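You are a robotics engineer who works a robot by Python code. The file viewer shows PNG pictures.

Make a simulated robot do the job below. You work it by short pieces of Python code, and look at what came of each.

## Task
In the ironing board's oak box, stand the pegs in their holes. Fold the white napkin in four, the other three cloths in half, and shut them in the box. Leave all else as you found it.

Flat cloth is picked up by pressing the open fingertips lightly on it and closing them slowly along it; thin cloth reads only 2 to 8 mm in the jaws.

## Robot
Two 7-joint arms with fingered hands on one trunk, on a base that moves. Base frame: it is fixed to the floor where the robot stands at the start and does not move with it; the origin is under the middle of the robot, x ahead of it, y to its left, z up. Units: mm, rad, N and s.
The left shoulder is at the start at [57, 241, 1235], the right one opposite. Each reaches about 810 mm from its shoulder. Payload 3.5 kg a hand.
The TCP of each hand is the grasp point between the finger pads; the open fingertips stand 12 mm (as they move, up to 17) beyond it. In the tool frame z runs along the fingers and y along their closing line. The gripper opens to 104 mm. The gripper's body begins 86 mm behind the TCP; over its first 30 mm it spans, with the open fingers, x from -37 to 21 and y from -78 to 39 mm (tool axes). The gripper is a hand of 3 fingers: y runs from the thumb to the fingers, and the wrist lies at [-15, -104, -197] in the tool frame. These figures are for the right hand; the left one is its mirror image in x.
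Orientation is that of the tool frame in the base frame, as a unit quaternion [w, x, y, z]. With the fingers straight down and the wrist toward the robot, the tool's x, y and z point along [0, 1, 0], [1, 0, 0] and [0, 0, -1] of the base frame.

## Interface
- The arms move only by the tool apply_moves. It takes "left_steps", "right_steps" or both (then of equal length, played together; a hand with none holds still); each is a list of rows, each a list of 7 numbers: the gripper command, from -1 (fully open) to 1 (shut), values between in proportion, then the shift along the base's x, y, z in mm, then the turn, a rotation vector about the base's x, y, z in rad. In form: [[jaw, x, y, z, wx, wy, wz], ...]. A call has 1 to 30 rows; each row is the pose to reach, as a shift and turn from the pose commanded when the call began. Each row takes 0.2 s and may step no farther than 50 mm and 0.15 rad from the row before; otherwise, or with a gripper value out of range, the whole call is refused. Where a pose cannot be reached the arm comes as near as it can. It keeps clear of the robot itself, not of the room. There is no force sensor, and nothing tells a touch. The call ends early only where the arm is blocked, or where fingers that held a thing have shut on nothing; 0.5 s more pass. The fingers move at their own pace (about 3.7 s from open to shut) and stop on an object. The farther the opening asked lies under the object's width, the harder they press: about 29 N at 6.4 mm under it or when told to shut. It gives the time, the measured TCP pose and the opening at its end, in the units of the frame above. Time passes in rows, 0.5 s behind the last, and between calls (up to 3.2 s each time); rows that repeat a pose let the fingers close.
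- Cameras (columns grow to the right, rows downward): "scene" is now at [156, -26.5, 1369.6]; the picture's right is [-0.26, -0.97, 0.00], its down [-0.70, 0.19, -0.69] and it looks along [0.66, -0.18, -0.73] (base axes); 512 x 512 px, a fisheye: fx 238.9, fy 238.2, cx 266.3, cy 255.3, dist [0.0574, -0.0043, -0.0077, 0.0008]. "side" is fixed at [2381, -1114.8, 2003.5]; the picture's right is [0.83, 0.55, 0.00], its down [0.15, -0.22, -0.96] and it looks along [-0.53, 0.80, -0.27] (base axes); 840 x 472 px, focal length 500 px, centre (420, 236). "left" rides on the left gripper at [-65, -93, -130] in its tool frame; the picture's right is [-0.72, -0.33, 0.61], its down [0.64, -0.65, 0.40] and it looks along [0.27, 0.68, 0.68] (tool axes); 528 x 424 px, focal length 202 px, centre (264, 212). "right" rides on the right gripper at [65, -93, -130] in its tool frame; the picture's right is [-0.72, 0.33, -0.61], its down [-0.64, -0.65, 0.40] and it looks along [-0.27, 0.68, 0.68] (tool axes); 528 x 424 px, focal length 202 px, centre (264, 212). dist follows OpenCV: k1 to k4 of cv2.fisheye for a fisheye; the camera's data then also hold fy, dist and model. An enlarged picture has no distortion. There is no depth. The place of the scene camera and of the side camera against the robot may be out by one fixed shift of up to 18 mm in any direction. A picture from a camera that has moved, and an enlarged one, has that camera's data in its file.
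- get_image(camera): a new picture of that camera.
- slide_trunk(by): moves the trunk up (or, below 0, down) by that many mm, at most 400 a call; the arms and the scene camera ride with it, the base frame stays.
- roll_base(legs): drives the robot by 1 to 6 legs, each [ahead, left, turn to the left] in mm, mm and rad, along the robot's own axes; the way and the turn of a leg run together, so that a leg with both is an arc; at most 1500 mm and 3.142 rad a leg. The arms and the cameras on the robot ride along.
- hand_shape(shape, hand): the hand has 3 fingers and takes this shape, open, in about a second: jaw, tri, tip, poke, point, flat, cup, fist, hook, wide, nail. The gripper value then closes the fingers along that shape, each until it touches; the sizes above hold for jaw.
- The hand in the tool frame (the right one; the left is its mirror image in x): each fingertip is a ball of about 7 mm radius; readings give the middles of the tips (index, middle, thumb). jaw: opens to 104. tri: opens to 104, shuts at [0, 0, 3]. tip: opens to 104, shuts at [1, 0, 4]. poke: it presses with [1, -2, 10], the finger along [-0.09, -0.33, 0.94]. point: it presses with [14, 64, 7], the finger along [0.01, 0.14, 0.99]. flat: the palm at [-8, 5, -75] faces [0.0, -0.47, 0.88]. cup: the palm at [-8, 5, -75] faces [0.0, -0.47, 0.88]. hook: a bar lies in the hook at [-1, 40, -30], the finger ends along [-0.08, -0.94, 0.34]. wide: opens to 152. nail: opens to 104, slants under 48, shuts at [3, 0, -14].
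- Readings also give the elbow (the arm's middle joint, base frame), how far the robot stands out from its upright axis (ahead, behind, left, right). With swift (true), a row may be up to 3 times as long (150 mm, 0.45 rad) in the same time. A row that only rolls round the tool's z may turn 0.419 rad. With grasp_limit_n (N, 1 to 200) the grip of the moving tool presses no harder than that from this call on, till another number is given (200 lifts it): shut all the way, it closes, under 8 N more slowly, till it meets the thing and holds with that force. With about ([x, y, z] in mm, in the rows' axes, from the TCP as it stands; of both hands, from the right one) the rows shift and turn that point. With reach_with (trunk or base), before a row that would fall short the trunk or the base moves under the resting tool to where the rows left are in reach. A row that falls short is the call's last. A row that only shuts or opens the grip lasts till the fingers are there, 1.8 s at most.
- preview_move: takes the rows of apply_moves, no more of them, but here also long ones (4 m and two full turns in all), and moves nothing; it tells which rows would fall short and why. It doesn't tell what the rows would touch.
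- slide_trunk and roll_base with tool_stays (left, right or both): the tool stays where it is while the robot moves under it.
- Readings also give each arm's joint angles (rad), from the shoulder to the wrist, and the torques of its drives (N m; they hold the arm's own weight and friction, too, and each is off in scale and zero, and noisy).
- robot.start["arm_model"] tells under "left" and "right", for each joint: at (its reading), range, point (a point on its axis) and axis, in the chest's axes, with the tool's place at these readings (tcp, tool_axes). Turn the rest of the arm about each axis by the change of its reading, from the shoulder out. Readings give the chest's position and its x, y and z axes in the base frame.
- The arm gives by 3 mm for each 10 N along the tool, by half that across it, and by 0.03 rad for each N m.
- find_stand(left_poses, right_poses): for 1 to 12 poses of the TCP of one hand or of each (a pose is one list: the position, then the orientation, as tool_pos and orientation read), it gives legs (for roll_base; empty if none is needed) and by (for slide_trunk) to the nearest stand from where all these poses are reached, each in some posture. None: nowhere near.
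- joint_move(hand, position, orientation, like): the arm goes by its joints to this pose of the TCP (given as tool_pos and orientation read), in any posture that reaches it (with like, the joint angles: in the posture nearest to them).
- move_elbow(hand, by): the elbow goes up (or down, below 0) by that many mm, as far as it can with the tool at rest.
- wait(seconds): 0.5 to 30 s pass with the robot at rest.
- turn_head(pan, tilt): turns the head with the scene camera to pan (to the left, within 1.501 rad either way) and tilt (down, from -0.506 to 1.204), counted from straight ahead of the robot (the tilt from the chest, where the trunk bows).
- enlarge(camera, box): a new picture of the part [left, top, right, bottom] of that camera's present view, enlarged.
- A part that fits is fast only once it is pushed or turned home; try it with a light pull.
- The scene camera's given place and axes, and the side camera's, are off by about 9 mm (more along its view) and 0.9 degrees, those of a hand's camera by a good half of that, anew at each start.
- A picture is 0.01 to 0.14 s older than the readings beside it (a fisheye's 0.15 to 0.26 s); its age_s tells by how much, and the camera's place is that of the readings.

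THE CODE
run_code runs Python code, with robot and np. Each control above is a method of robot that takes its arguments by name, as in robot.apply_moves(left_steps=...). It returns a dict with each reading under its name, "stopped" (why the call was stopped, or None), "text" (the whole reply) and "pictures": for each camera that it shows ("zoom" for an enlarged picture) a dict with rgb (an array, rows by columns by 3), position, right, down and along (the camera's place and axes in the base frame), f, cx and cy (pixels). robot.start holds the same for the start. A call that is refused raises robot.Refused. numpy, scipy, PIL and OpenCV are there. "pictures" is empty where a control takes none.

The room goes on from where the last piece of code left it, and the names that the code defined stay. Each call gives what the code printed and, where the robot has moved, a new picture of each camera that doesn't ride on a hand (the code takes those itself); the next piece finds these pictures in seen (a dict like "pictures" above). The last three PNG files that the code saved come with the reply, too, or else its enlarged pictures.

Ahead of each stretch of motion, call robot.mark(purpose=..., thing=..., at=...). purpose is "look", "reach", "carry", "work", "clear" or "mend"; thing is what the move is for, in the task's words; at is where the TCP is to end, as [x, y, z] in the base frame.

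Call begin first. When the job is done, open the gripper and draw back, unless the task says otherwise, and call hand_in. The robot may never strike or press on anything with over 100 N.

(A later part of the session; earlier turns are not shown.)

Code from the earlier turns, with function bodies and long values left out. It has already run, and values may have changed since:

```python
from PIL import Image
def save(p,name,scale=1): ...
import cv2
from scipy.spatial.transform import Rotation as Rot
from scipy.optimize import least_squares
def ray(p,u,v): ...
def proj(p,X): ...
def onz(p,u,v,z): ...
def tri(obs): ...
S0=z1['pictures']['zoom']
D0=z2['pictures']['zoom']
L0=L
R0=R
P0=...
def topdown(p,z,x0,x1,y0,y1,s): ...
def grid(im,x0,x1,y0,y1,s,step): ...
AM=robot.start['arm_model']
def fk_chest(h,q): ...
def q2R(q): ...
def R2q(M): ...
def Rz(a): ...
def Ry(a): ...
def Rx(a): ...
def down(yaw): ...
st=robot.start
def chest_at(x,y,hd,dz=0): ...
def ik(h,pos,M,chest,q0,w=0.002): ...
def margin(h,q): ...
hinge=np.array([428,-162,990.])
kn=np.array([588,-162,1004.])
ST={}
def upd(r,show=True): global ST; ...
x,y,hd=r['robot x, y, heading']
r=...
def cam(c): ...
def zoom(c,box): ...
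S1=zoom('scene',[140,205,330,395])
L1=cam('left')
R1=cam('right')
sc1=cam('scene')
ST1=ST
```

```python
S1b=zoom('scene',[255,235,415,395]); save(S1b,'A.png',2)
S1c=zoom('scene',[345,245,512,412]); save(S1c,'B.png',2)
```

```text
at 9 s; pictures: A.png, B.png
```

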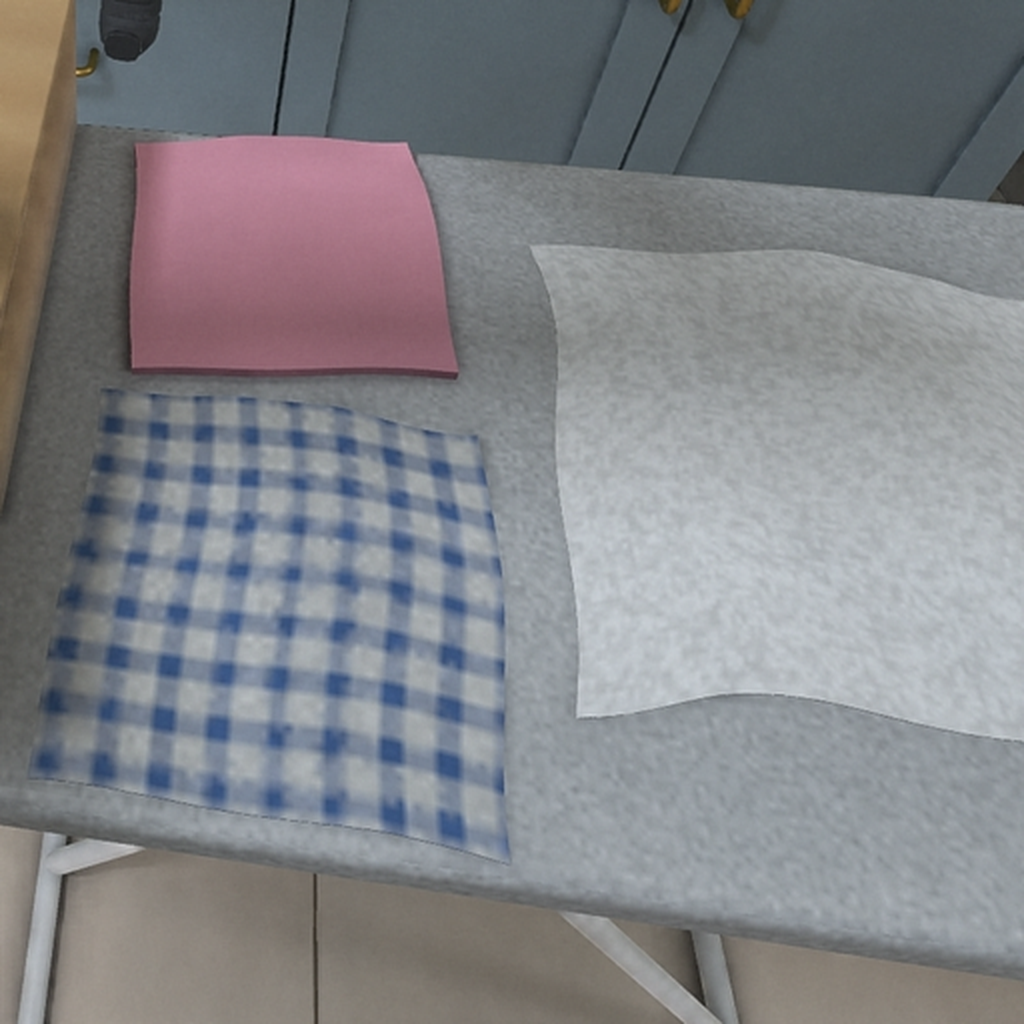

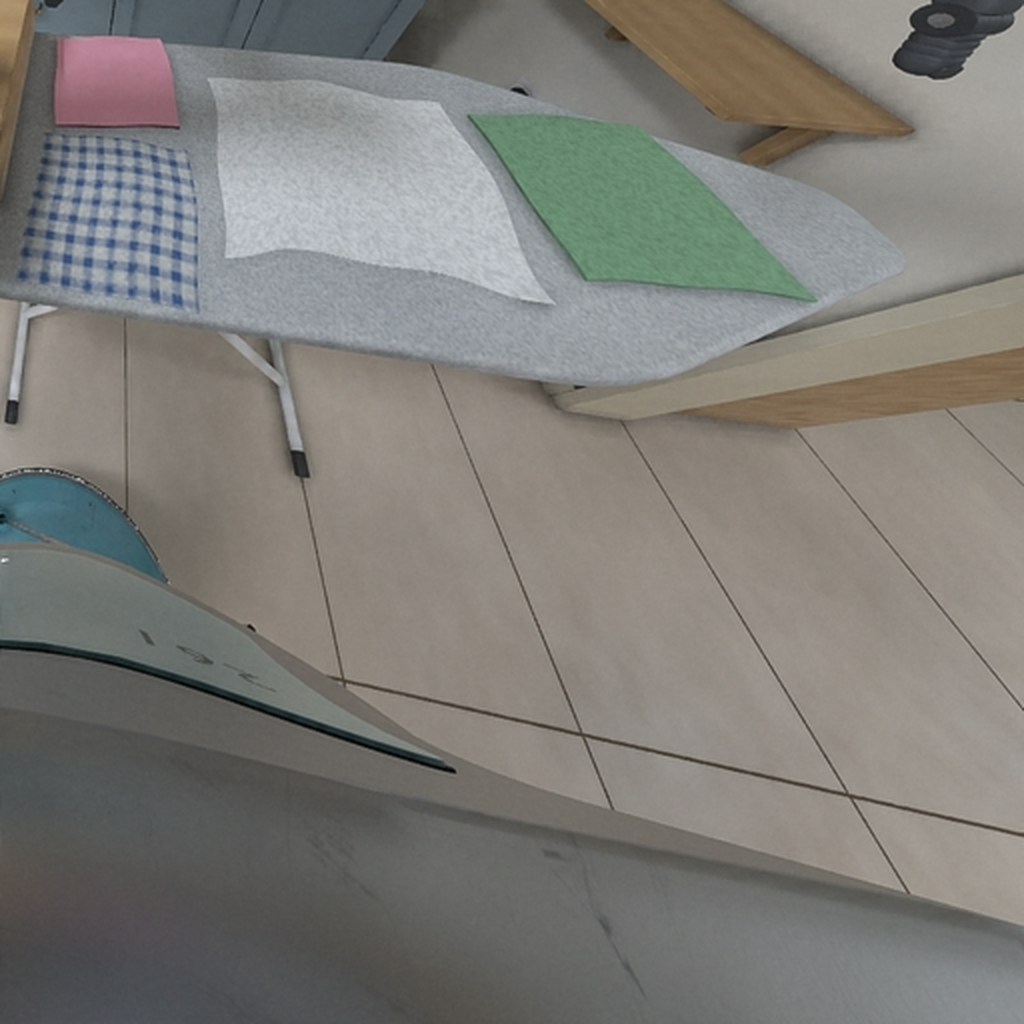

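```python
def tag(p,c,stand): p['cam']=c; p['stand']=stand; return p
for p,c,s in[(S0,'scene',0),(D0,'side',0),(L0,'left',0),(R0,'right',0),(S1,'scene',1),(S1b,'scene',1),(S1c,'scene',1),(L1,'left',1),(R1,'right',1)]: tag(p,c,s)
OBS={k:list(v) for k,v in P0.items()}
def add(p,sc,**kw):
    for k,(u,v) in kw.items(): OBS.setdefault(k,[]).append((p,u/sc,v/sc))
add(S1,2,NL=(406,107),FL=(706,127),FR=(569,735),NR=(85,666),knob=(604,323),FRb=(597,838))
add(S1b,2,p_nl=(136,143),p_fl=(407,143),p_nr=(132,368),p_fr=(458,373),c_nl=(103,389),c_fl=(479,436),c_nr=(29,778),c_fr=(511,863),w_nl=(530,246),w_nr=(577,718))
add(S1c,2,w_fl=(439,102),w_fr=(555,304),g_nl=(468,114),g_nr=(586,278),g_fl=(641,125),g_fr=(817,299))
add(L1,2,FL=(541,425),p_nl=(615,447),p_fl=(711,357),p_fr=(825,442),p_nr=(693,546),c_nl=(696,566),c_fl=(863,468),c_nr=(826,793),w_nl=(800,356),knob=(580,577))
add(R1,2,FL=(88,28),p_nl=(113,164),p_fl=(256,267),p_fr=(134,337),c_fl=(98,364),w_nl=(257,332),w_fl=(453,498),w_fr=(307,702),g_nl=(463,521),g_nr=(373,691),g_fr=(524,772))
add(D0,1,p_nl=(407,168),p_nr=(304,224),c_nl=(291,229),FRb=(125,287))
add(S0,1,g_fr=(188,75))
CAL={c:np.zeros(6) for c in('scene','side','left','right')}
def corr(p,cal=None,c=None):
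    c=c or p['cam']; e=(cal or CAL)[c]; B=np.stack([p['right'],p['down'],p['along']],1)
    B2=B@Rot.from_rotvec(e[3:]).as_matrix(); q=dict(p); q['position']=np.array(p['position'])+B@e[:3]
    q['right'],q['down'],q['along']=B2.T; return q
def bundle(OBS,fixed={},verbose=True,flat=True):
    names=[k for k in OBS if k not in fixed]; cams=list(CAL)
    X0=np.array([tri([(corr(p),u,v) for p,u,v in OBS[k]])[0] for k in names])
    def unpack(x):
        cal={c:x[6*i:6*i+6] for i,c in enumerate(cams)}; return cal,x[24:27],x[27],x[28:].reshape(-1,3)
    def res(x,detail=False):
        cal,b0,zb,X=unpack(x); out=[];cache={};det=[]
        pts=dict(zip(names,X)); pts.update(fixed)
        for k,Xk in pts.items():
            for p,u,v in OBS[k]:
                if id(p) not in cache:
                    q=corr(p,cal)
                    if p['stand']==0 and p['cam']!='side':
                        Rb=Rz(b0[2]); q['position']=Rb@q['position']+[b0[0],b0[1],0]
                        for a in('right','down','along'): q[a]=Rb@q[a]
                    cache[id(p)]=q
                e=proj(cache[id(p)],Xk)[0]-[u,v]; sg=p.get('sg',1.0 if p['f']>250 else 0.6)
                out+=list(e/sg); det.append((k,p['cam'],p['stand'],e))
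            if flat and k[:2] in('w_','c_'): out.append((Xk[2]-zb)/1.0)
        for c in cams:
            s=(12,0.012) if c in('scene','side') else (4,0.007)
            out+=list(cal[c][:3]/s[0])+list(cal[c][3:]/s[1])
        out+=list(b0/[2,2,0.002])
        return det if detail else np.array(out)
    x0=np.r_[np.concatenate([CAL[c] for c in cams]),0,0,0,885,X0.ravel()]
    s=least_squares(res,x0,loss='soft_l1',x_scale='jac'); cal,b0,zb,X=unpack(s.x)
    if verbose:
        for c in cams: print(c,cal[c][:3],np.degrees(cal[c][3:]))
        print('b0',b0,'zb',zb,'rms',np.sqrt(np.mean(s.fun**2)))
        for d in res(s.x,True):
            if np.linalg.norm(d[3])>2: print('  big',d)
    return cal,dict(zip(names,X))
cal,PT=bundle(OBS); CAL.update(cal)
for k,v in PT.items(): print(k,v.round(1))
```

```text
scene [10.65  9.13  4.92] [ 0.23 -1.78 -0.67]
side [34.31  5.27 36.07] [ 0.28 -0.47 -0.7 ]
left [ 9.16 -8.04 -4.23] [-0.85  0.31 -0.95]
right [-0.03  1.12 14.39] [ 0.75  0.13 -0.97]
b0 [5.15 2.43 0.  ] zb 875.9809241983302 rms 1.0744128766474101
  big ('NR', 'scene', 0, array([2.1 , 0.37]))
  big ('knob', 'scene', 0, array([0.63, 2.05]))
  big ('knob', 'scene', 1, array([-0.97, -2.2 ]))
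  big ('w_fr', 'side', 0, array([-0.64,  2.22]))
  big ('p_fl', 'scene', 0, array([-1.59,  1.41]))
  big ('g_fl', 'right', 0, array([2.72, 0.63]))
  big ('c_fl', 'scene', 0, array([-0.49,  2.07]))
  big ('c_fr', 'right', 0, array([ 1.87, -1.11]))
  big ('c_nl', 'scene', 1, array([2.11, 0.26]))
  big ('c_nl', 'side', 0, array([-2.32, -1.05]))
NL [443.3  29.9 979.8]
NR [ 441.4 -334.6  979.3]
FL [630.9  28.5 980.3]
FR [ 627.  -336.7  979.6]
knob [ 604.3 -153.   998.6]
w_nl [883.3 -39.  875.7]
w_nr [ 864.9 -283.9  875.9]
w_fl [1176.2  -47.   876.1]
w_fr [1158.5 -290.   878.3]
p_fl [823.   24.9 882.5]
p_fr [ 834.6 -127.8  878.3]
g_nl [1201.5  -65.3  878.1]
g_nr [1206.  -260.4  876.5]
g_fl [1397.1  -60.   878.7]
c_fl [ 840.1 -163.6  877.6]
c_fr [ 832.3 -337.7  875.5]
FRb [ 629.1 -336.2  876.5]
p_nl [668.   11.6 877. ]
p_nr [ 679.2 -141.8  876.2]
c_nl [ 669.  -156.7  875.1]
c_nr [ 657.6 -331.2  875.5]
g_fr [1403.5 -253.6  876.8]
at 9 s; pictures: none, as the robot has not moved
```

```python
def crop(p,u,v,half=10,size=110,marks=()):
    s=size/(2*half); M=np.array([[s,0,-(u-half)*s+ (0.5*s-0.5)],[0,s,-(v-half)*s+(0.5*s-0.5)]])
    im=cv2.warpAffine(np.asarray(p['rgb']).astype(np.uint8),M,(size,size),flags=cv2.INTER_CUBIC)
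    for (a,b,r) in marks:
        c=(int(round(((a-u+half)*s-0.5)*16)),int(round(((b-v+half)*s-0.5)*16)))
        cv2.circle(im,c,int(max(r*s,1.5)*16),(255,0,0),1,cv2.LINE_AA,4)
    return im
tiles=[]
for k,o in OBS.items():
    for i,(p,u,v) in enumerate(o):
        im=crop(p,u,v,8,110,[(u,v,0)]); cv2.putText(im,f"{k}{i} {p['cam'][:2]}",(1,10),0,.38,(0,0,0),1); tiles.append(im)
def montage(tiles,n):
    while len(tiles)%n: tiles.append(np.zeros_like(tiles[0]))
    return np.vstack([np.hstack(tiles[i:i+n]) for i in range(0,len(tiles),n)])
Image.fromarray(montage(tiles,11)).save('A.png')
def pose(h,r=None):
    r=r or ST; return np.array(r[h+'_tool_pos'],float),q2R(r[h+'_orientation'])
def tips(h,r=None):
    r=r or ST; t,M=pose(h,r); return t+np.array(r[h+'_fingertips'])@M.T
tiles=[]
for h,p in(('left',L1),('right',R1)):
    T=tips(h,ST1); uv=proj(p,T); dep=(T-p['position'])@p['along']; mk=[(a,b,7*p['f']/d) for (a,b),d in zip(uv,dep)]
    print(uv,dep)
    tiles+=[crop(p,*uv[:2].mean(0),30,480,mk),crop(p,*uv[2],30,480,mk)]
Image.fromarray(montage(tiles,2)).save('B.png')
```

```text
[[255.09 204.45]
 [243.29 214.57]
 [301.16 325.09]] [209.22 215.58 130.19]
[[273.64 205.46]
 [284.45 215.4 ]
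 [228.62 324.1 ]] [210.36 215.19 131.02]
at 9 s; pictures: A.png, B.png
```

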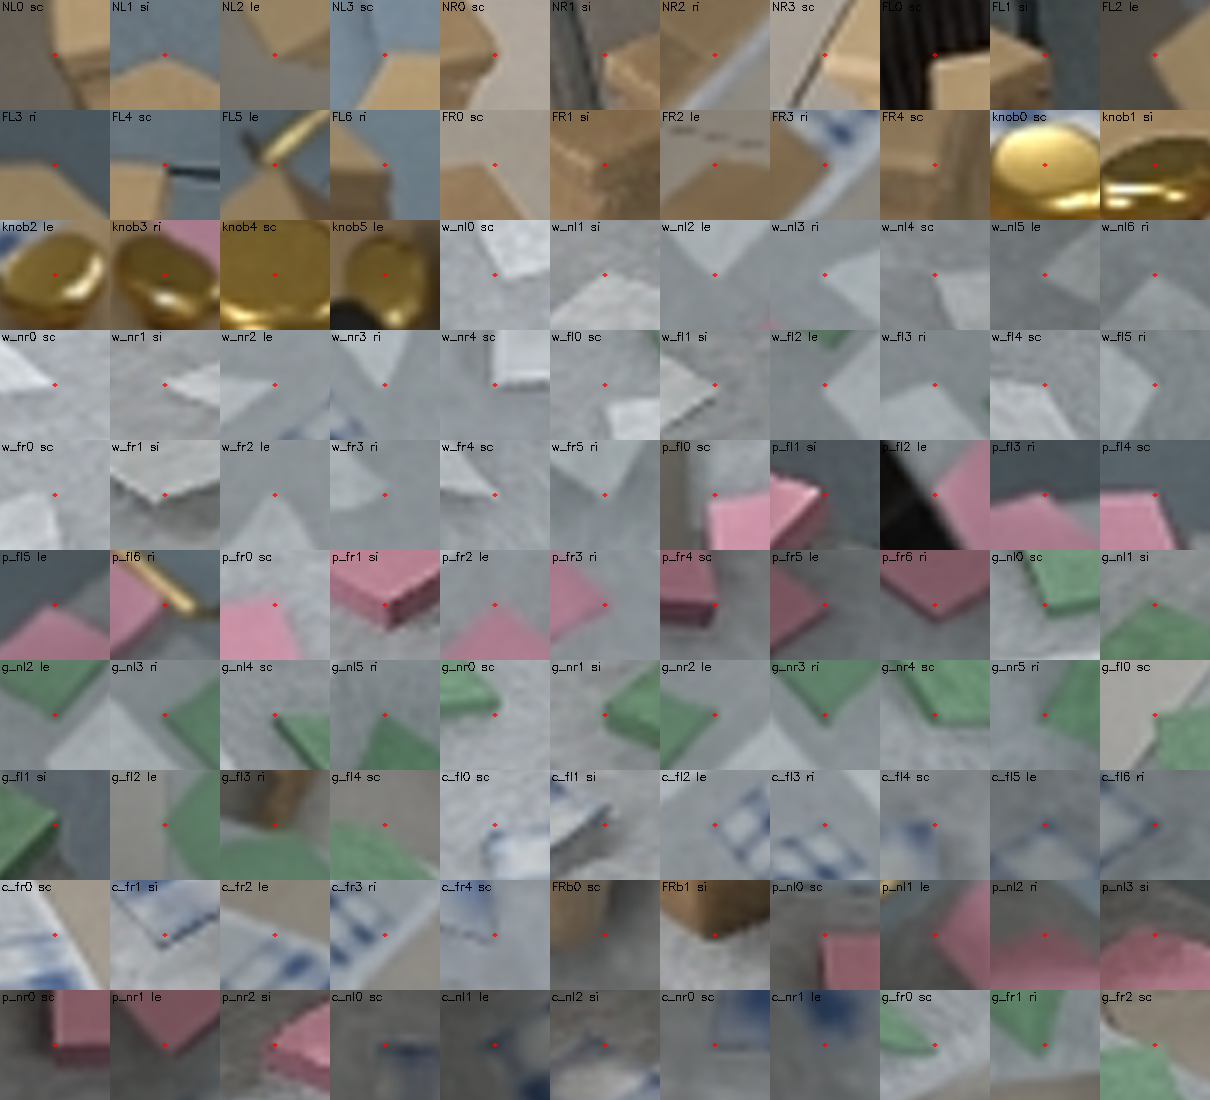

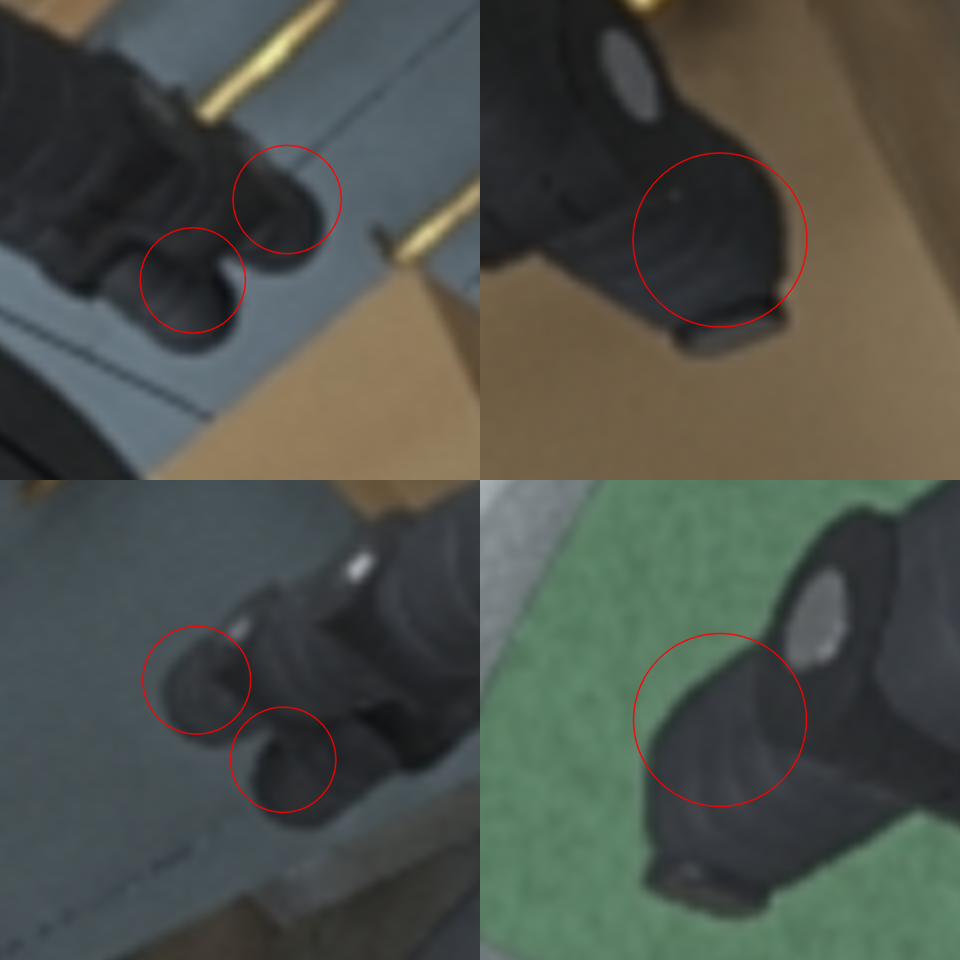

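```python
def bundle(OBS,fixed={},verbose=True,flat=True,bsig=(15,15,0.02),ref=1):
    names=[k for k in OBS if k not in fixed]; cams=list(CAL)
    stands=sorted({p['stand'] for k in OBS for p,u,v in OBS[k]}-{ref}); ns=len(stands)
    X0=np.array([tri([(corr(p),u,v) for p,u,v in OBS[k]])[0] for k in names])
    def unpack(x):
        cal={c:x[6*i:6*i+6] for i,c in enumerate(cams)}; return cal,dict(zip(stands,x[25:25+3*ns].reshape(-1,3))),x[24],x[25+3*ns:].reshape(-1,3)
    allo=[(k,p,u,v) for k in OBS for p,u,v in OBS[k]]
    pics={}
    for k,p,u,v in allo: pics.setdefault(id(p),[p,[],[]]); pics[id(p)][1].append(k); pics[id(p)][2].append((u,v))
    def res(x,detail=False):
        cal,B,zb,X=unpack(x); out=[];det=[]
        pts=dict(zip(names,X)); pts.update(fixed)
        for p,ks,uv in pics.values():
            q=corr(p,cal)
            if p['stand']!=ref and p['cam']!='side':
                b0=B[p['stand']]; Rb=Rz(b0[2]); c0=np.array([700,-200,0]); q['position']=Rb@(q['position']-c0)+c0+[b0[0],b0[1],0]
                for a in('right','down','along'): q[a]=Rb@q[a]
            e=proj(q,np.array([pts[k] for k in ks]))-np.array(uv); sg=np.array([(2 if k.startswith(('tip','knob')) else 1)*(1.0 if p['f']>250 else 0.6) for k in ks])
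            out.append((e/sg[:,None]).ravel()); det+=[(k,p['cam'],p['stand'],ee) for k,ee in zip(ks,e)]
        if flat: out.append(np.array([(pts[k][2]-zb)/1.0 for k in pts if k[:2] in('w_','c_')]))
        for c in cams:
            s=(12,0.012) if c in('scene','side') else (3.5,0.007)
            out+=[cal[c][:3]/s[0],cal[c][3:]/s[1]]
        out+=[B[s]/np.array(bsig) for s in stands]
        return det if detail else np.concatenate(out)
    x0=np.r_[np.concatenate([CAL[c] for c in cams]),880,np.zeros(3*ns),X0.ravel()]
    s=least_squares(res,x0,loss='soft_l1',x_scale='jac'); cal,B,zb,X=unpack(s.x)
    if verbose:
        for c in cams: print(c,cal[c][:3],np.degrees(cal[c][3:]))
        print('B',{k:(b[:2],np.degrees(b[2]).round(2)) for k,b in B.items()},'zb',zb,'rms',np.sqrt(np.mean(s.fun**2)))
        for d in res(s.x,True):
            if np.linalg.norm(d[3])>1.8: print('  big',d)
    return cal,dict(zip(names,X))
FIX={}
for h,p,offs in(('left',L1,[(-1.9,2.3),(-0.5,2.5)]),('right',R1,[(2.5,1.8),(2.7,1.8)])):
    T=tips(h,ST1); uv=proj(p,T)
    for i in range(2): FIX[f'tip{h}{i}']=T[i]; OBS[f'tip{h}{i}']=[(p,*(uv[i]+offs[i]))]
cal,PT=bundle(OBS,FIX); CAL.update(cal)
for k,v in PT.items(): print(k,v.round(1))
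```

```text
scene [ 8.31  5.43 -2.11] [ 0.2  -1.48 -0.36]
side [ 3.63  5.2  54.02] [ 0.27 -0.14 -0.51]
left [  3.21  -5.52 -14.59] [-0.61  0.68 -0.73]
right [-3.03 -0.05  1.2 ] [ 0.56  0.25 -0.6 ]
B {0: (array([19.78, -6.37]), np.float64(0.17))} zb 892.6753336579301 rms 1.0801594123167126
  big ('NL', 'scene', 0, array([-0.46,  1.91]))
  big ('NR', 'scene', 0, array([2.68, 0.77]))
  big ('FL', 'scene', 0, array([-1.15,  1.69]))
  big ('knob', 'scene', 0, array([0.94, 2.53]))
  big ('w_fl', 'scene', 0, array([0.11, 1.82]))
  big ('p_fl', 'scene', 0, array([-1.69,  1.72]))
  big ('c_fl', 'scene', 0, array([-0.42,  2.32]))
  big ('c_fr', 'scene', 0, array([2. , 0.2]))
  big ('w_fr', 'side', 0, array([-0.87,  2.16]))
  big ('c_nl', 'side', 0, array([-2.25, -0.94]))
  big ('NL', 'left', 0, array([ 0.01, -2.66]))
  big ('NL', 'scene', 1, array([-0.06, -1.8 ]))
  big ('knob', 'scene', 1, array([-1.35, -2.3 ]))
  big ('g_fl', 'right', 0, array([2.66, 0.81]))
  big ('c_fr', 'right', 0, array([ 2.03, -1.21]))
  big ('tipleft0', 'left', 1, array([-2.78,  0.86]))
  big ('tipleft1', 'left', 1, array([-3.5 , -0.26]))
  big ('p_nr', 'scene', 1, array([-0.41, -1.79]))
  big ('c_nl', 'scene', 1, array([1.8, 0.2]))
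NL [450.1  18.5 995.2]
NR [ 445.3 -338.8  994.5]
FL [633.6  16.1 995. ]
FR [ 627.4 -342.5  994.7]
knob [ 606.  -161.9 1013.1]
w_nl [880.9 -51.9 892.4]
w_nr [ 861.1 -292.3  892.6]
w_fl [1168.3  -61.9  892.6]
w_fr [1149.1 -300.2  894.8]
p_fl [822.1  11.3 898.9]
p_fr [ 832.5 -138.7  894.9]
g_nl [1193.1  -79.9  894.4]
g_nr [1196.  -271.5  892.9]
g_fl [1385.3  -76.   894.8]
c_fl [ 837.7 -173.9  894.2]
c_fr [ 828.7 -344.8  892.4]
FRb [ 629.4 -342.1  893.8]
p_nl [670.   -0.9 893.8]
p_nr [ 679.9 -151.6  893.2]
c_nl [ 669.5 -166.   891.8]
c_nr [ 657.2 -337.3  892.3]
g_fr [1389.3 -266.5  893.5]
at 9 s; pictures: none, as the robot has not moved
```

```python
def bundle2(OBS,fixed,sig,verbose=True,ref=1,init=None):
    names=[k for k in OBS if k not in fixed and len(OBS[k])>1]; cams=['scene','side','left','right']
    stands=sorted({p['stand'] for k in OBS for p,u,v in OBS[k]}-{ref})
    keys=[(c,6) for c in cams]+[('shift',3),('zb',1)]+[('I'+c,4) for c in cams]+[('B%d'%s,3) for s in stands]
    X0=np.array([tri([(p,u,v) for p,u,v in OBS[k]])[0] for k in names])
    def unpack(x):
        d={};i=0
        for k,n in keys: d[k]=x[i:i+n]; i+=n
        return d,x[i:].reshape(-1,3)
    pics={}
    for k in OBS:
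        if k in names or k in fixed:
            for p,u,v in OBS[k]: pics.setdefault(id(p),[p,[],[]]); pics[id(p)][1].append(k); pics[id(p)][2].append((u,v))
    def res(x,detail=False):
        d,X=unpack(x); out=[];det=[]
        pts=dict(zip(names,X)); pts.update(fixed)
        for p,ks,uv in pics.values():
            q=corr(p,d); c=p['cam']
            if c in('scene','side'): q['position']=q['position']+d['shift']
            if p['stand']!=ref and c!='side':
                b0=d['B%d'%p['stand']]; Rb=Rz(b0[2]); c0=np.array([700,-200,0]); q['position']=Rb@(q['position']-c0)+c0+[b0[0],b0[1],0]
                for a in('right','down','along'): q[a]=Rb@q[a]
            I=d['I'+c]; pr=proj(q,np.array([pts[k] for k in ks])); cc=np.array([p['cx'],p['cy']]); rr=np.sum(((pr-cc)/p['f'])**2,1)[:,None]
            e=cc+(pr-cc)*(1+I[0]+I[3]*rr)+I[1:3]*p['f']/200-np.array(uv); sg=np.array([(2 if k.startswith(('tip','knob')) else 1)*(0.8 if p['f']>250 else 0.6) for k in ks])
            out.append((e/sg[:,None]).ravel()); det+=[(k,c,p['stand'],ee) for k,ee in zip(ks,e)]
        out.append(np.array([(pts[k][2]-d['zb'][0])/1.0 for k in pts if k[:2] in('w_','c_')]))
        for c in cams:
            s=(8,0.012) if c in('scene','side') else (3.5,0.007)
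            out+=[d[c][:3]/s[0],d[c][3:]/s[1],d['I'+c]/np.array(sig['I'])]
        out+=[d['B%d'%s]/np.array(sig['B']) for s in stands]+[d['shift']/sig['shift']]
        return det if detail else np.concatenate(out)
    x0=np.r_[np.concatenate([np.full(n,880. if k=='zb' else 0.) for k,n in keys]),X0.ravel()]
    s=least_squares(res,x0,loss='soft_l1',x_scale='jac',max_nfev=40); d,X=unpack(s.x)
    print('cost',s.cost,'rms',np.sqrt(np.mean(s.fun**2)),'zb',d['zb'],'shift',d['shift'])
    if verbose:
        for c in cams: print(c,d[c][:3],np.degrees(d[c][3:]),d['I'+c]*[100,1,1,100])
        for t in stands: print('B',t,d['B%d'%t]*[1,1,57.3])
        for e in res(s.x,True):
            if np.linalg.norm(e[3])>1.8: print('  big',e)
    return d,dict(zip(names,X))
tiny=[1e-5,1e-3,1e-3,1e-5]
for sig in[dict(I=tiny,B=(1,1,.001),shift=10),dict(I=tiny,B=(15,15,.02),shift=10),dict(I=[.01,2,2,.01],B=(1,1,.001),shift=10)]:
    d,PT=bundle2(OBS,FIX,sig); print(PT['knob'],PT['FR'],PT['NL'])
```

```text
cost 70.40626202117193 rms 0.8678150241214178 zb [880.52] shift [-5.57  5.18 -3.23]
scene [ 0.65  5.52 -8.86] [ 0.31 -1.01  0.15] [-0. -0. -0.  0.]
side [1.23 2.59 2.64] [ 0.36  0.59 -0.41] [0. 0. 0. 0.]
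left [-0.15 -3.35 -8.97] [-0.22  0.49 -0.05] [-0. -0.  0. -0.]
right [-4.71 -0.96  1.1 ] [ 0.18  0.52 -0.17] [ 0. -0.  0. -0.]
B 0 [-0.06  0.19  0.02]
  big ('w_fl', 'scene', 0, array([0.26, 1.83]))
  big ('w_fr', 'scene', 0, array([-1.81, -0.03]))
  big ('w_fr', 'side', 0, array([-0.88,  1.99]))
  big ('c_nl', 'side', 0, array([-1.97, -1.1 ]))
  big ('g_fl', 'right', 0, array([2.64, 0.72]))
  big ('c_fr', 'right', 0, array([ 1.86, -1.15]))
[ 595.07 -151.66 1003.77] [ 613.91 -336.6   984.11] [435.58  37.3  984.43]
cost 69.86105664302202 rms 0.8631592873433396 zb [878.55] shift [-5.5   5.42 -2.87]
scene [-0.23  5.84 -7.28] [ 0.32 -0.94  0.19] [-0. -0. -0.  0.]
side [2.87 2.63 0.  ] [ 0.33  0.62 -0.37] [0. 0. 0. 0.]
left [-0.49 -3.23 -6.96] [-0.13  0.56 -0.03] [-0. -0.  0. -0.]
right [-4.85 -1.24  2.33] [ 0.13  0.58 -0.15] [ 0. -0.  0. -0.]
B 0 [-2.23  2.34  0.08]
  big ('w_fr', 'side', 0, array([-0.96,  2.14]))
  big ('c_nl', 'side', 0, array([-1.95, -1.13]))
  big ('g_fl', 'right', 0, array([2.7 , 0.78]))
  big ('c_fr', 'right', 0, array([ 1.8, -1.1]))
[ 594.63 -149.75 1002.09] [ 613.3  -335.11  982.52] [434.98  39.7  982.6 ]
cost 67.91463822180862 rms 0.848601607644156 zb [881.82] shift [-5.32  5.1  -1.33]
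scene [ 0.16  5.69 -4.52] [ 0.18 -1.02  0.11] [-0.53 -0.16  0.29  0.07]
side [ 1.96  0.67 -0.46] [ 0.15  0.48 -0.48] [ 0.4  -0.06  0.48  0.47]
left [-0.33 -3.32 -5.13] [-0.44  0.51 -0.08] [-0.62  0.06  0.9  -0.42]
right [-4.68 -0.46  0.68] [ 0.2   0.39 -0.15] [ 0.38 -0.34  0.54 -0.01]
B 0 [0.05 0.2  0.04]
  big ('FR', 'scene', 0, array([-1.84,  0.34]))
  big ('w_fl', 'scene', 0, array([0.38, 1.76]))
  big ('w_fr', 'scene', 0, array([-1.9 ,  0.01]))
  big ('w_fr', 'side', 0, array([-0.94,  1.6 ]))
  big ('c_nl', 'side', 0, array([-2.06, -1.04]))
  big ('g_fl', 'right', 0, array([2.64, 0.57]))
  big ('c_fr', 'right', 0, array([ 1.9 , -1.08]))
[ 595.27 -151.37 1004.42] [ 614.09 -335.93  984.96] [436.07  37.04 985.28]
at 9 s; pictures: none, as the robot has not moved
```

```python
d,PT=bundle2(OBS,FIX,dict(I=tiny,B=(1,1,.001),shift=10),verbose=False)
for c in CAL: CAL[c]=d[c].copy()
SHIFT=d['shift'].copy()
def cc(p,c=None):
    c=c or p['cam']; q=corr(p,c=c)
    if c in('scene','side'): q['position']=q['position']+SHIFT
    return q
_stand=[1]
def cam(c): return tag(robot.get_image(camera=c)['pictures'][c],c,_stand[0])
def zoom(c,box): return tag(robot.enlarge(camera=c,box=[float(b) for b in box])['pictures']['zoom'],c,_stand[0])
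for k,v in PT.items(): print(k,v.round(1))
from scipy.spatial.transform import Slerp
from scipy.ndimage import gaussian_filter1d
def jaw(w): return float(np.clip(1-w/52.,-1,1))
CMD={}
def sync(h=None):
    for a in([h] if h else('left','right')):
        CMD[a]=[*pose(a),CMD[a][2] if a in CMD else -1.]
sync()
def rows(h,ps):
    p0,M0,_=CMD[h]
    return [[float(g),*map(float,np.array(p)-p0),*map(float,Rot.from_matrix(M@M0.T).as_rotvec())] for p,M,g in ps]
def path(h,wps,v=40,w=0.13,n=None,rnd=0,ease=True,start=None):
    W=[start or CMD[h]]+list(wps); P=[];Q=[];G=[]
    for (p0,M0,g0),(p1,M1,g1) in zip(W[:-1],W[1:]):
        rv=Rot.from_matrix(M1@M0.T).as_rotvec(); c=max(np.linalg.norm(np.array(p1)-p0)/v,np.linalg.norm(rv)/w,0.05); m=int(np.ceil(c*40))
        for t in np.arange(m)/m:
            P.append(np.array(p0)+(np.array(p1)-p0)*t); Q.append(Rot.from_matrix(Rot.from_rotvec(rv*t).as_matrix()@M0).as_quat()); G.append(g0+(g1-g0)*t)
    P.append(np.array(W[-1][0],float));Q.append(Rot.from_matrix(W[-1][1]).as_quat());G.append(W[-1][2])
    P=np.array(P);Q=np.array(Q);G=np.array(G)
    for i in range(1,len(Q)):
        if Q[i]@Q[i-1]<0: Q[i]*=-1
    if rnd and len(P)>3:
        k=min(int(4*rnd*40)+1,len(P)-1)
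        def sm(A):
            B=np.vstack([2*A[0]-A[k:0:-1],A,2*A[-1]-A[-2:-k-2:-1]]); return gaussian_filter1d(B,rnd*40,axis=0,mode='nearest')[k:-k]
        Pe,Qe=P[-1].copy(),Q[-1].copy(); P=sm(P);Q=sm(Q);P[-1]=Pe;Q[-1]=Qe
    T=(len(P)-1)/40; e=1.5 if ease else 1e-6
    if n is None: n=max(int(np.ceil(T+e)),1)
    e=min(e,n/2); tt=np.arange(1,n+1.)
    s=np.where(tt<e,tt**2/(2*e),np.where(tt>n-e,n-e-(n-tt)**2/(2*e),tt-e/2))/(n-e)
    idx=np.clip(s,0,1)*(len(P)-1); ar=np.arange(len(P)); I=lambda A:np.array([np.interp(idx,ar,A[:,j]) for j in range(A.shape[1])]).T
    return [[p,Rot.from_quat(q).as_matrix(),g] for p,q,g in zip(I(P),I(Q),np.interp(idx,ar,G))]
def play(left=None,right=None,show=True,**kw):
    seq={h:list(s) for h,s in(('left',left),('right',right)) if s}
    n=max(len(s) for s in seq.values())
    for s in seq.values(): s+=[s[-1]]*(n-len(s))
    for i in range(0,n,30):
        r=robot.apply_moves(**{h+'_steps':rows(h,s[i:i+30]) for h,s in seq.items()},**kw); upd(r,False)
        for h,s in seq.items(): CMD[h]=list(s[i:i+30][-1])
        err={h:np.linalg.norm(pose(h)[0]-CMD[h][0]) for h in seq}
        if r['stopped'] or 'short' in r['text']:
            print('!!',r['stopped'],[l for l in r['text'].split('\n') if ':' not in l or 'short' in l or 'stop' in l]); 
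            for h in seq: sync(h)
            break
    if show:
        for h in seq:
            p,M=pose(h); print('t',r['time'],h,p,'err',p-CMD[h][0],np.degrees(Rot.from_matrix(M@CMD[h][1].T).as_rotvec()).round(1),'w',r[h+'_grip_width'],'q',r[h+'_joint angles'],'elb',r[h+'_elbow'],'chest',r['chest position'])
    return r
def preview(left=None,right=None):
    r=robot.preview_move(**{h+'_steps':rows(h,s) for h,s in(('left',left),('right',right)) if s}); print(r['text']); return r
HX=np.array([435.5,-151.5,980.]); KN=np.array([595,-151.5,1000.])
def lidpose(th,M0,g,k=1.0,p0=None):
    p0=KN if p0 is None else p0
    return [HX+Ry(-np.radians(th))@(p0-HX),Ry(-np.radians(th*k))@M0,g]
for tilt,yaw in((0,90),(15,90),(0,70),(0,110)):
    M0=Ry(np.radians(tilt))@down(np.radians(yaw)); print('--',tilt,yaw)
    preview(left=[[KN+[0,0,60],M0,0]]+[lidpose(t,M0,0) for t in range(0,116,5)])
```

```text
cost 70.40626202117193 rms 0.8678150241214178 zb [880.52] shift [-5.57  5.18 -3.23]
NL [435.6  37.3 984.4]
NR [ 426.1 -330.7  983.7]
FL [625.   30.9 985.6]
FR [ 613.9 -336.6  984.1]
knob [ 595.1 -151.7 1003.8]
w_nl [877.9 -42.4 880.3]
w_nr [ 854.6 -288.4  880.3]
w_fl [1172.9  -56.3  881. ]
w_fr [1150.2 -300.5  883.3]
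p_fl [818.4  23.1 887.7]
p_fr [ 827.3 -131.   882.9]
g_nl [1198.   -75.3  883.2]
g_nr [1198.2 -272.   881.3]
g_fl [1394.7  -74.1  883.8]
c_fl [ 832.4 -167.1  882.5]
c_fr [ 821.  -341.8  879.8]
FRb [ 616.  -336.2  880.8]
p_nl [662.4  13.3 882. ]
p_nr [ 670.7 -142.1  881.2]
c_nl [ 659.2 -155.6  879.1]
c_nr [ 645.2 -332.3  880.1]
g_fr [1395.4 -269.2  883.1]
-- 0 90
every row is in reach
left fingertips at the last pose, as now bent (base frame): [[350.0, -94.0, 1123.0], [358.0, -93.0, 1108.0], [351.0, -211.0, 1117.0]]
-- 15 90
every row is in reach
left fingertips at the last pose, as now bent (base frame): [[352.0, -94.0, 1123.0], [356.0, -93.0, 1106.0], [352.0, -211.0, 1116.0]]
-- 0 70
every row is in reach
left fingertips at the last pose, as now bent (base frame): [[342.0, -99.0, 1140.0], [349.0, -92.0, 1127.0], [360.0, -207.0, 1099.0]]
-- 0 110
every row is in reach
left fingertips at the last pose, as now bent (base frame): [[358.0, -95.0, 1105.0], [366.0, -100.0, 1090.0], [343.0, -207.0, 1135.0]]
at 9 s; pictures: scene, side
```

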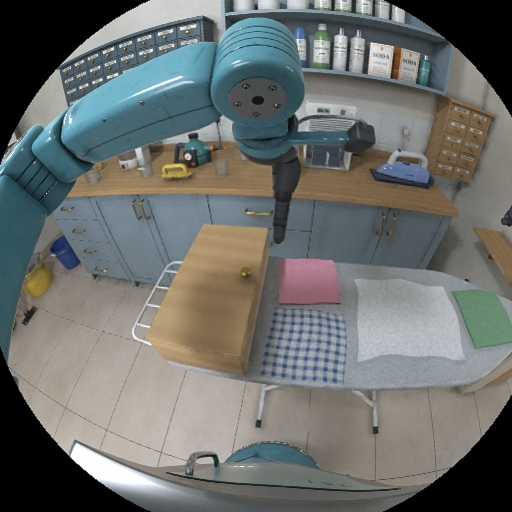

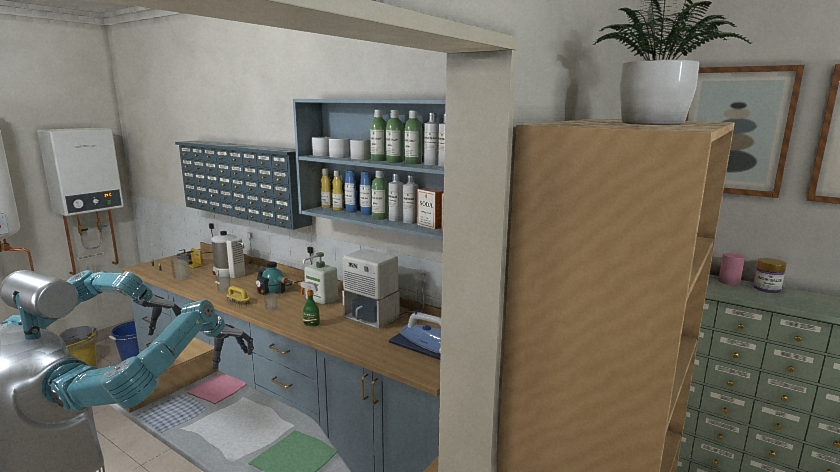

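```python
BY=np.radians(-1.6)
Mk=down(np.pi/2+BY)
robot.mark(purpose='reach',thing='oak box lid knob',at=[595,-151.5,1000])
play(left=path('left',[[[595,-151.5,1085],Mk,jaw(52)],[[595,-151.5,1040],Mk,jaw(48)]],v=25,rnd=0.8))
print(ST['left_fingertips'])
L2=cam('left'); ST2=ST
def mark_img(p,pts,scale=2,r=3,cal=True):
    im=cv2.resize(np.asarray(p['rgb']).astype(np.uint8),None,fx=scale,fy=scale,interpolation=cv2.INTER_CUBIC)
    if len(pts):
        for u,v in proj(cc(p) if cal else p,np.array(pts)):
            if abs(u)<5000 and abs(v)<5000: cv2.circle(im,(int((u*scale-.5)*16),int((v*scale-.5)*16)),r*16,(255,0,0),1,cv2.LINE_AA,4)
    return im
def out(im,name): Image.fromarray(im).save(name)
out(mark_img(L2,list(PT.values())+list(tips('left'))),'L.png')
u,v=proj(cc(L2),PT['knob'])[0]; L2z=zoom('left',[u-80,v-80,u+80,v+48]); out(mark_img(L2z,[PT['knob']]+list(tips('left'))),'A.png')
```

```text
t 11.4 left [ 594.9 -151.6 1039.5] err [-0.1 -0.1 -0.5] [ 0.   0.1 -0.1] w 45.3 q [1.681, 0.609, -1.574, 1.998, 0.941, -1.443, 1.401] elb [308.0, -334.0, 1237.0] chest [697.8, -618.1, 1237.8]
[[-5.4, 28.7, 4.1], [10.9, 30.1, 3.9], [0.6, -28.4, 2.8]]
at 11 s; pictures: scene, side, L.png, A.png
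```

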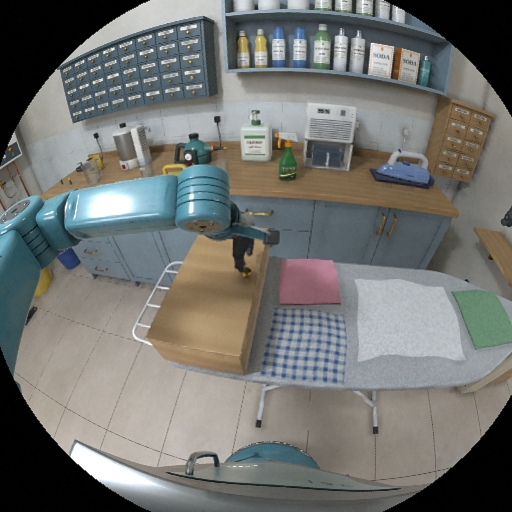

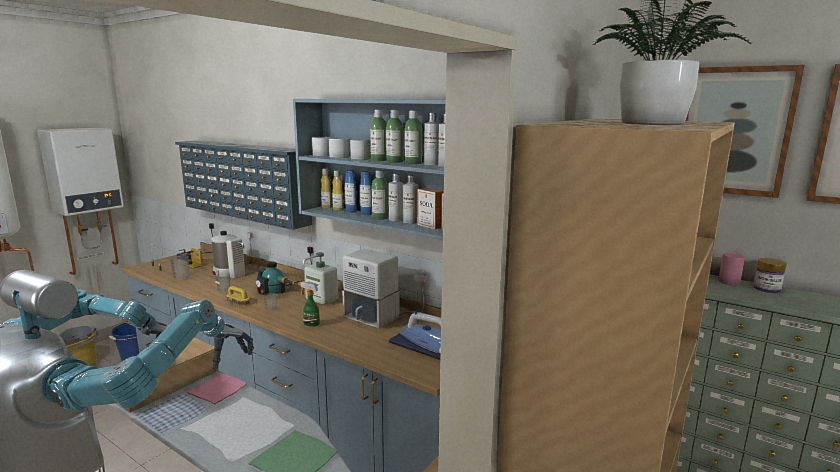

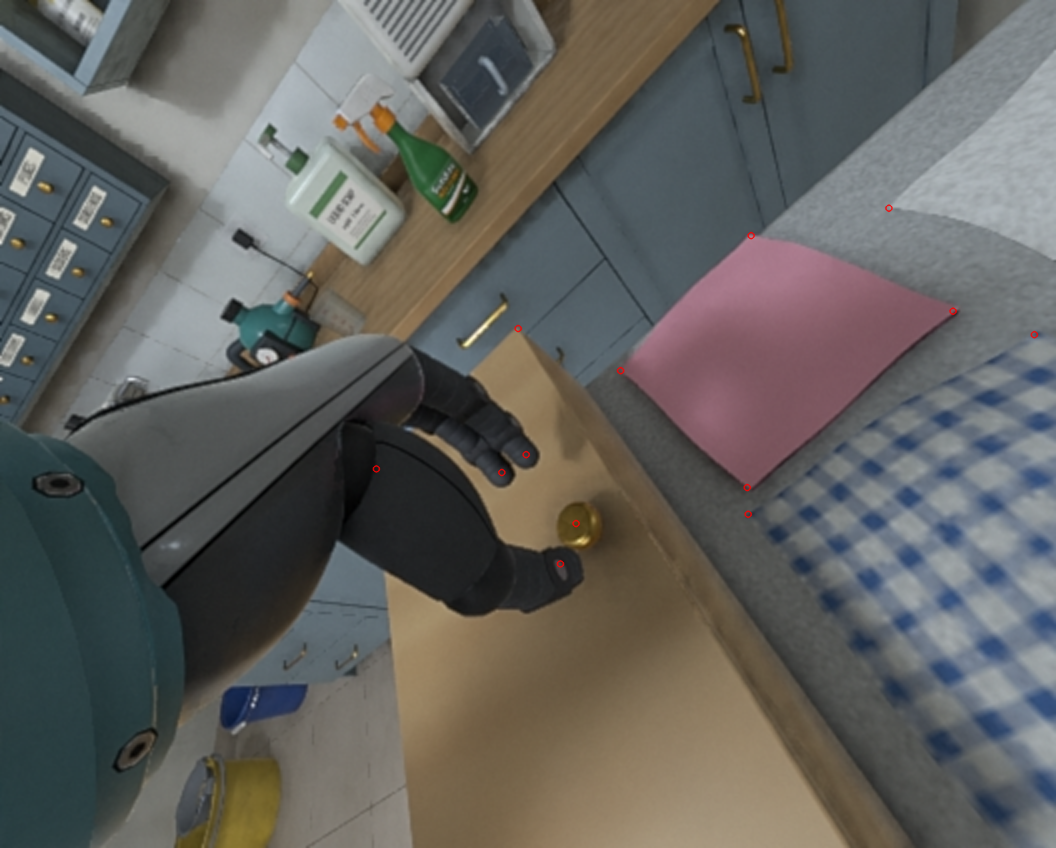

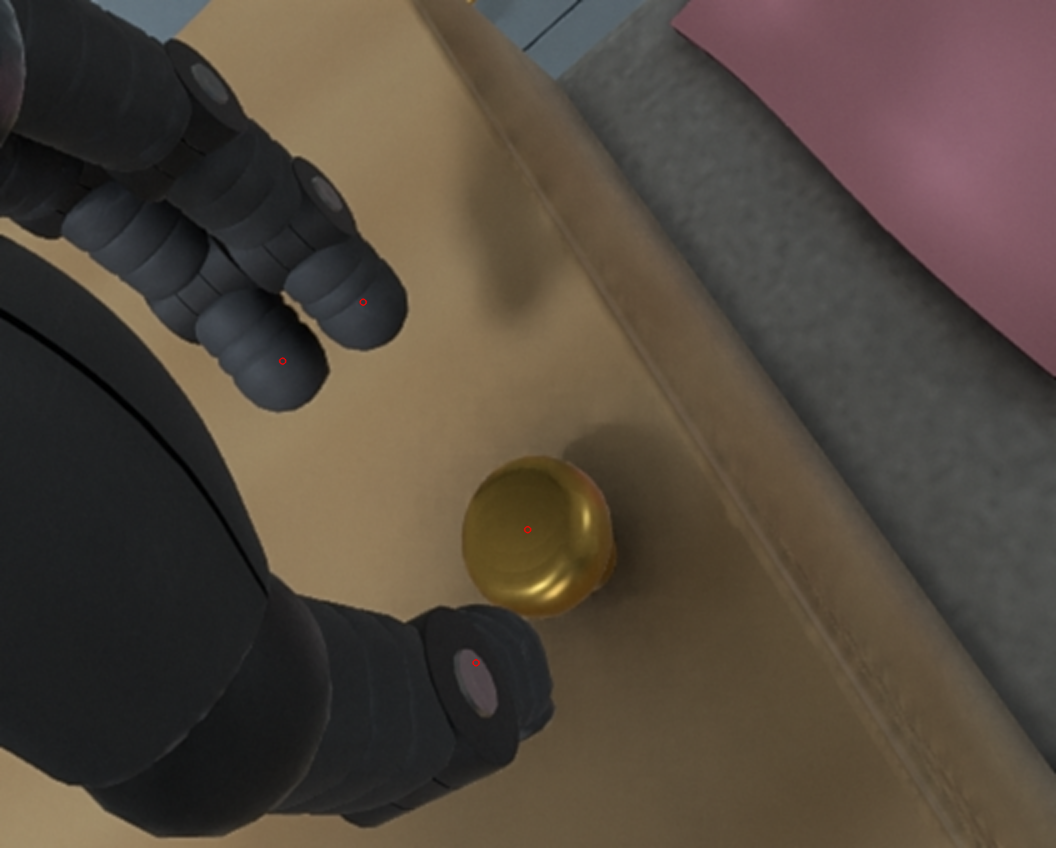

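```python
KN=np.array([596.5,-151.5,998.5]); HX=np.array([431.,-147,980.])
AX=Rz(BY)@np.array([0,-1.,0])
def lidpose(th,M0,g,k=1.0,p0=None,HX_=None):
    p0=KN if p0 is None else p0; H=HX if HX_ is None else HX_
    Rl=Rot.from_rotvec(AX*np.radians(th)).as_matrix()
    return [H+Rl@(p0-H),Rot.from_rotvec(AX*np.radians(th*k)).as_matrix()@M0,g]
play(left=path('left',[[KN,Mk,jaw(40)]],v=20)+[[KN,Mk,1.]])
print(ST['left_fingertips'],ST['left_joint torques'])
if ST['left_grip_width']>8:
    robot.mark(purpose='work',thing='oak box lid',at=[float(a) for a in lidpose(100,Mk,1)[0]])
    play(left=[lidpose(t,Mk,1.) for t in(1.5,5,10,15,20,24,25)])
    print(ST['left_fingertips'],ST['left_joint torques'])
L3=cam('left'); save(L3,'L.png',2); save(zoom('scene',[140,190,330,380]),'A.png',2); save(zoom('side',[90,290,290,420]),'B.png')
```

```text
t 14.5 left [ 596.6 -151.6  998.6] err [ 0.1 -0.1  0.1] [ 0.3 -0.2 -0. ] w 8.5 q [1.595, 0.604, -1.616, 1.988, 0.831, -1.398, 1.44] elb [310.0, -334.0, 1214.0] chest [697.5, -618.4, 1237.8]
[[-5.3, 10.5, 3.8], [12.6, 7.6, 3.6], [-1.1, -14.6, 1.9]] [13.41, 0.15, 5.79, 0.61, -0.45, -0.11, -0.18]
t 16.4 left [ 574.6 -151.5 1067.5] err [ 1.42 -0.65  0.76] [ 0.  -0.3  0.3] w 6.9 q [1.573, 0.929, -1.429, 2.077, 1.07, -1.035, 1.384] elb [233.0, -395.0, 1217.0] chest [698.2, -618.0, 1236.4]
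[[-7.6, 9.6, 4.3], [10.7, 7.7, 3.9], [-1.1, -14.4, 3.6]] [11.73, 2.05, 6.33, -0.65, -0.74, -0.15, -0.29]
at 16 s; pictures: scene, side, L.png, A.png, B.png
```

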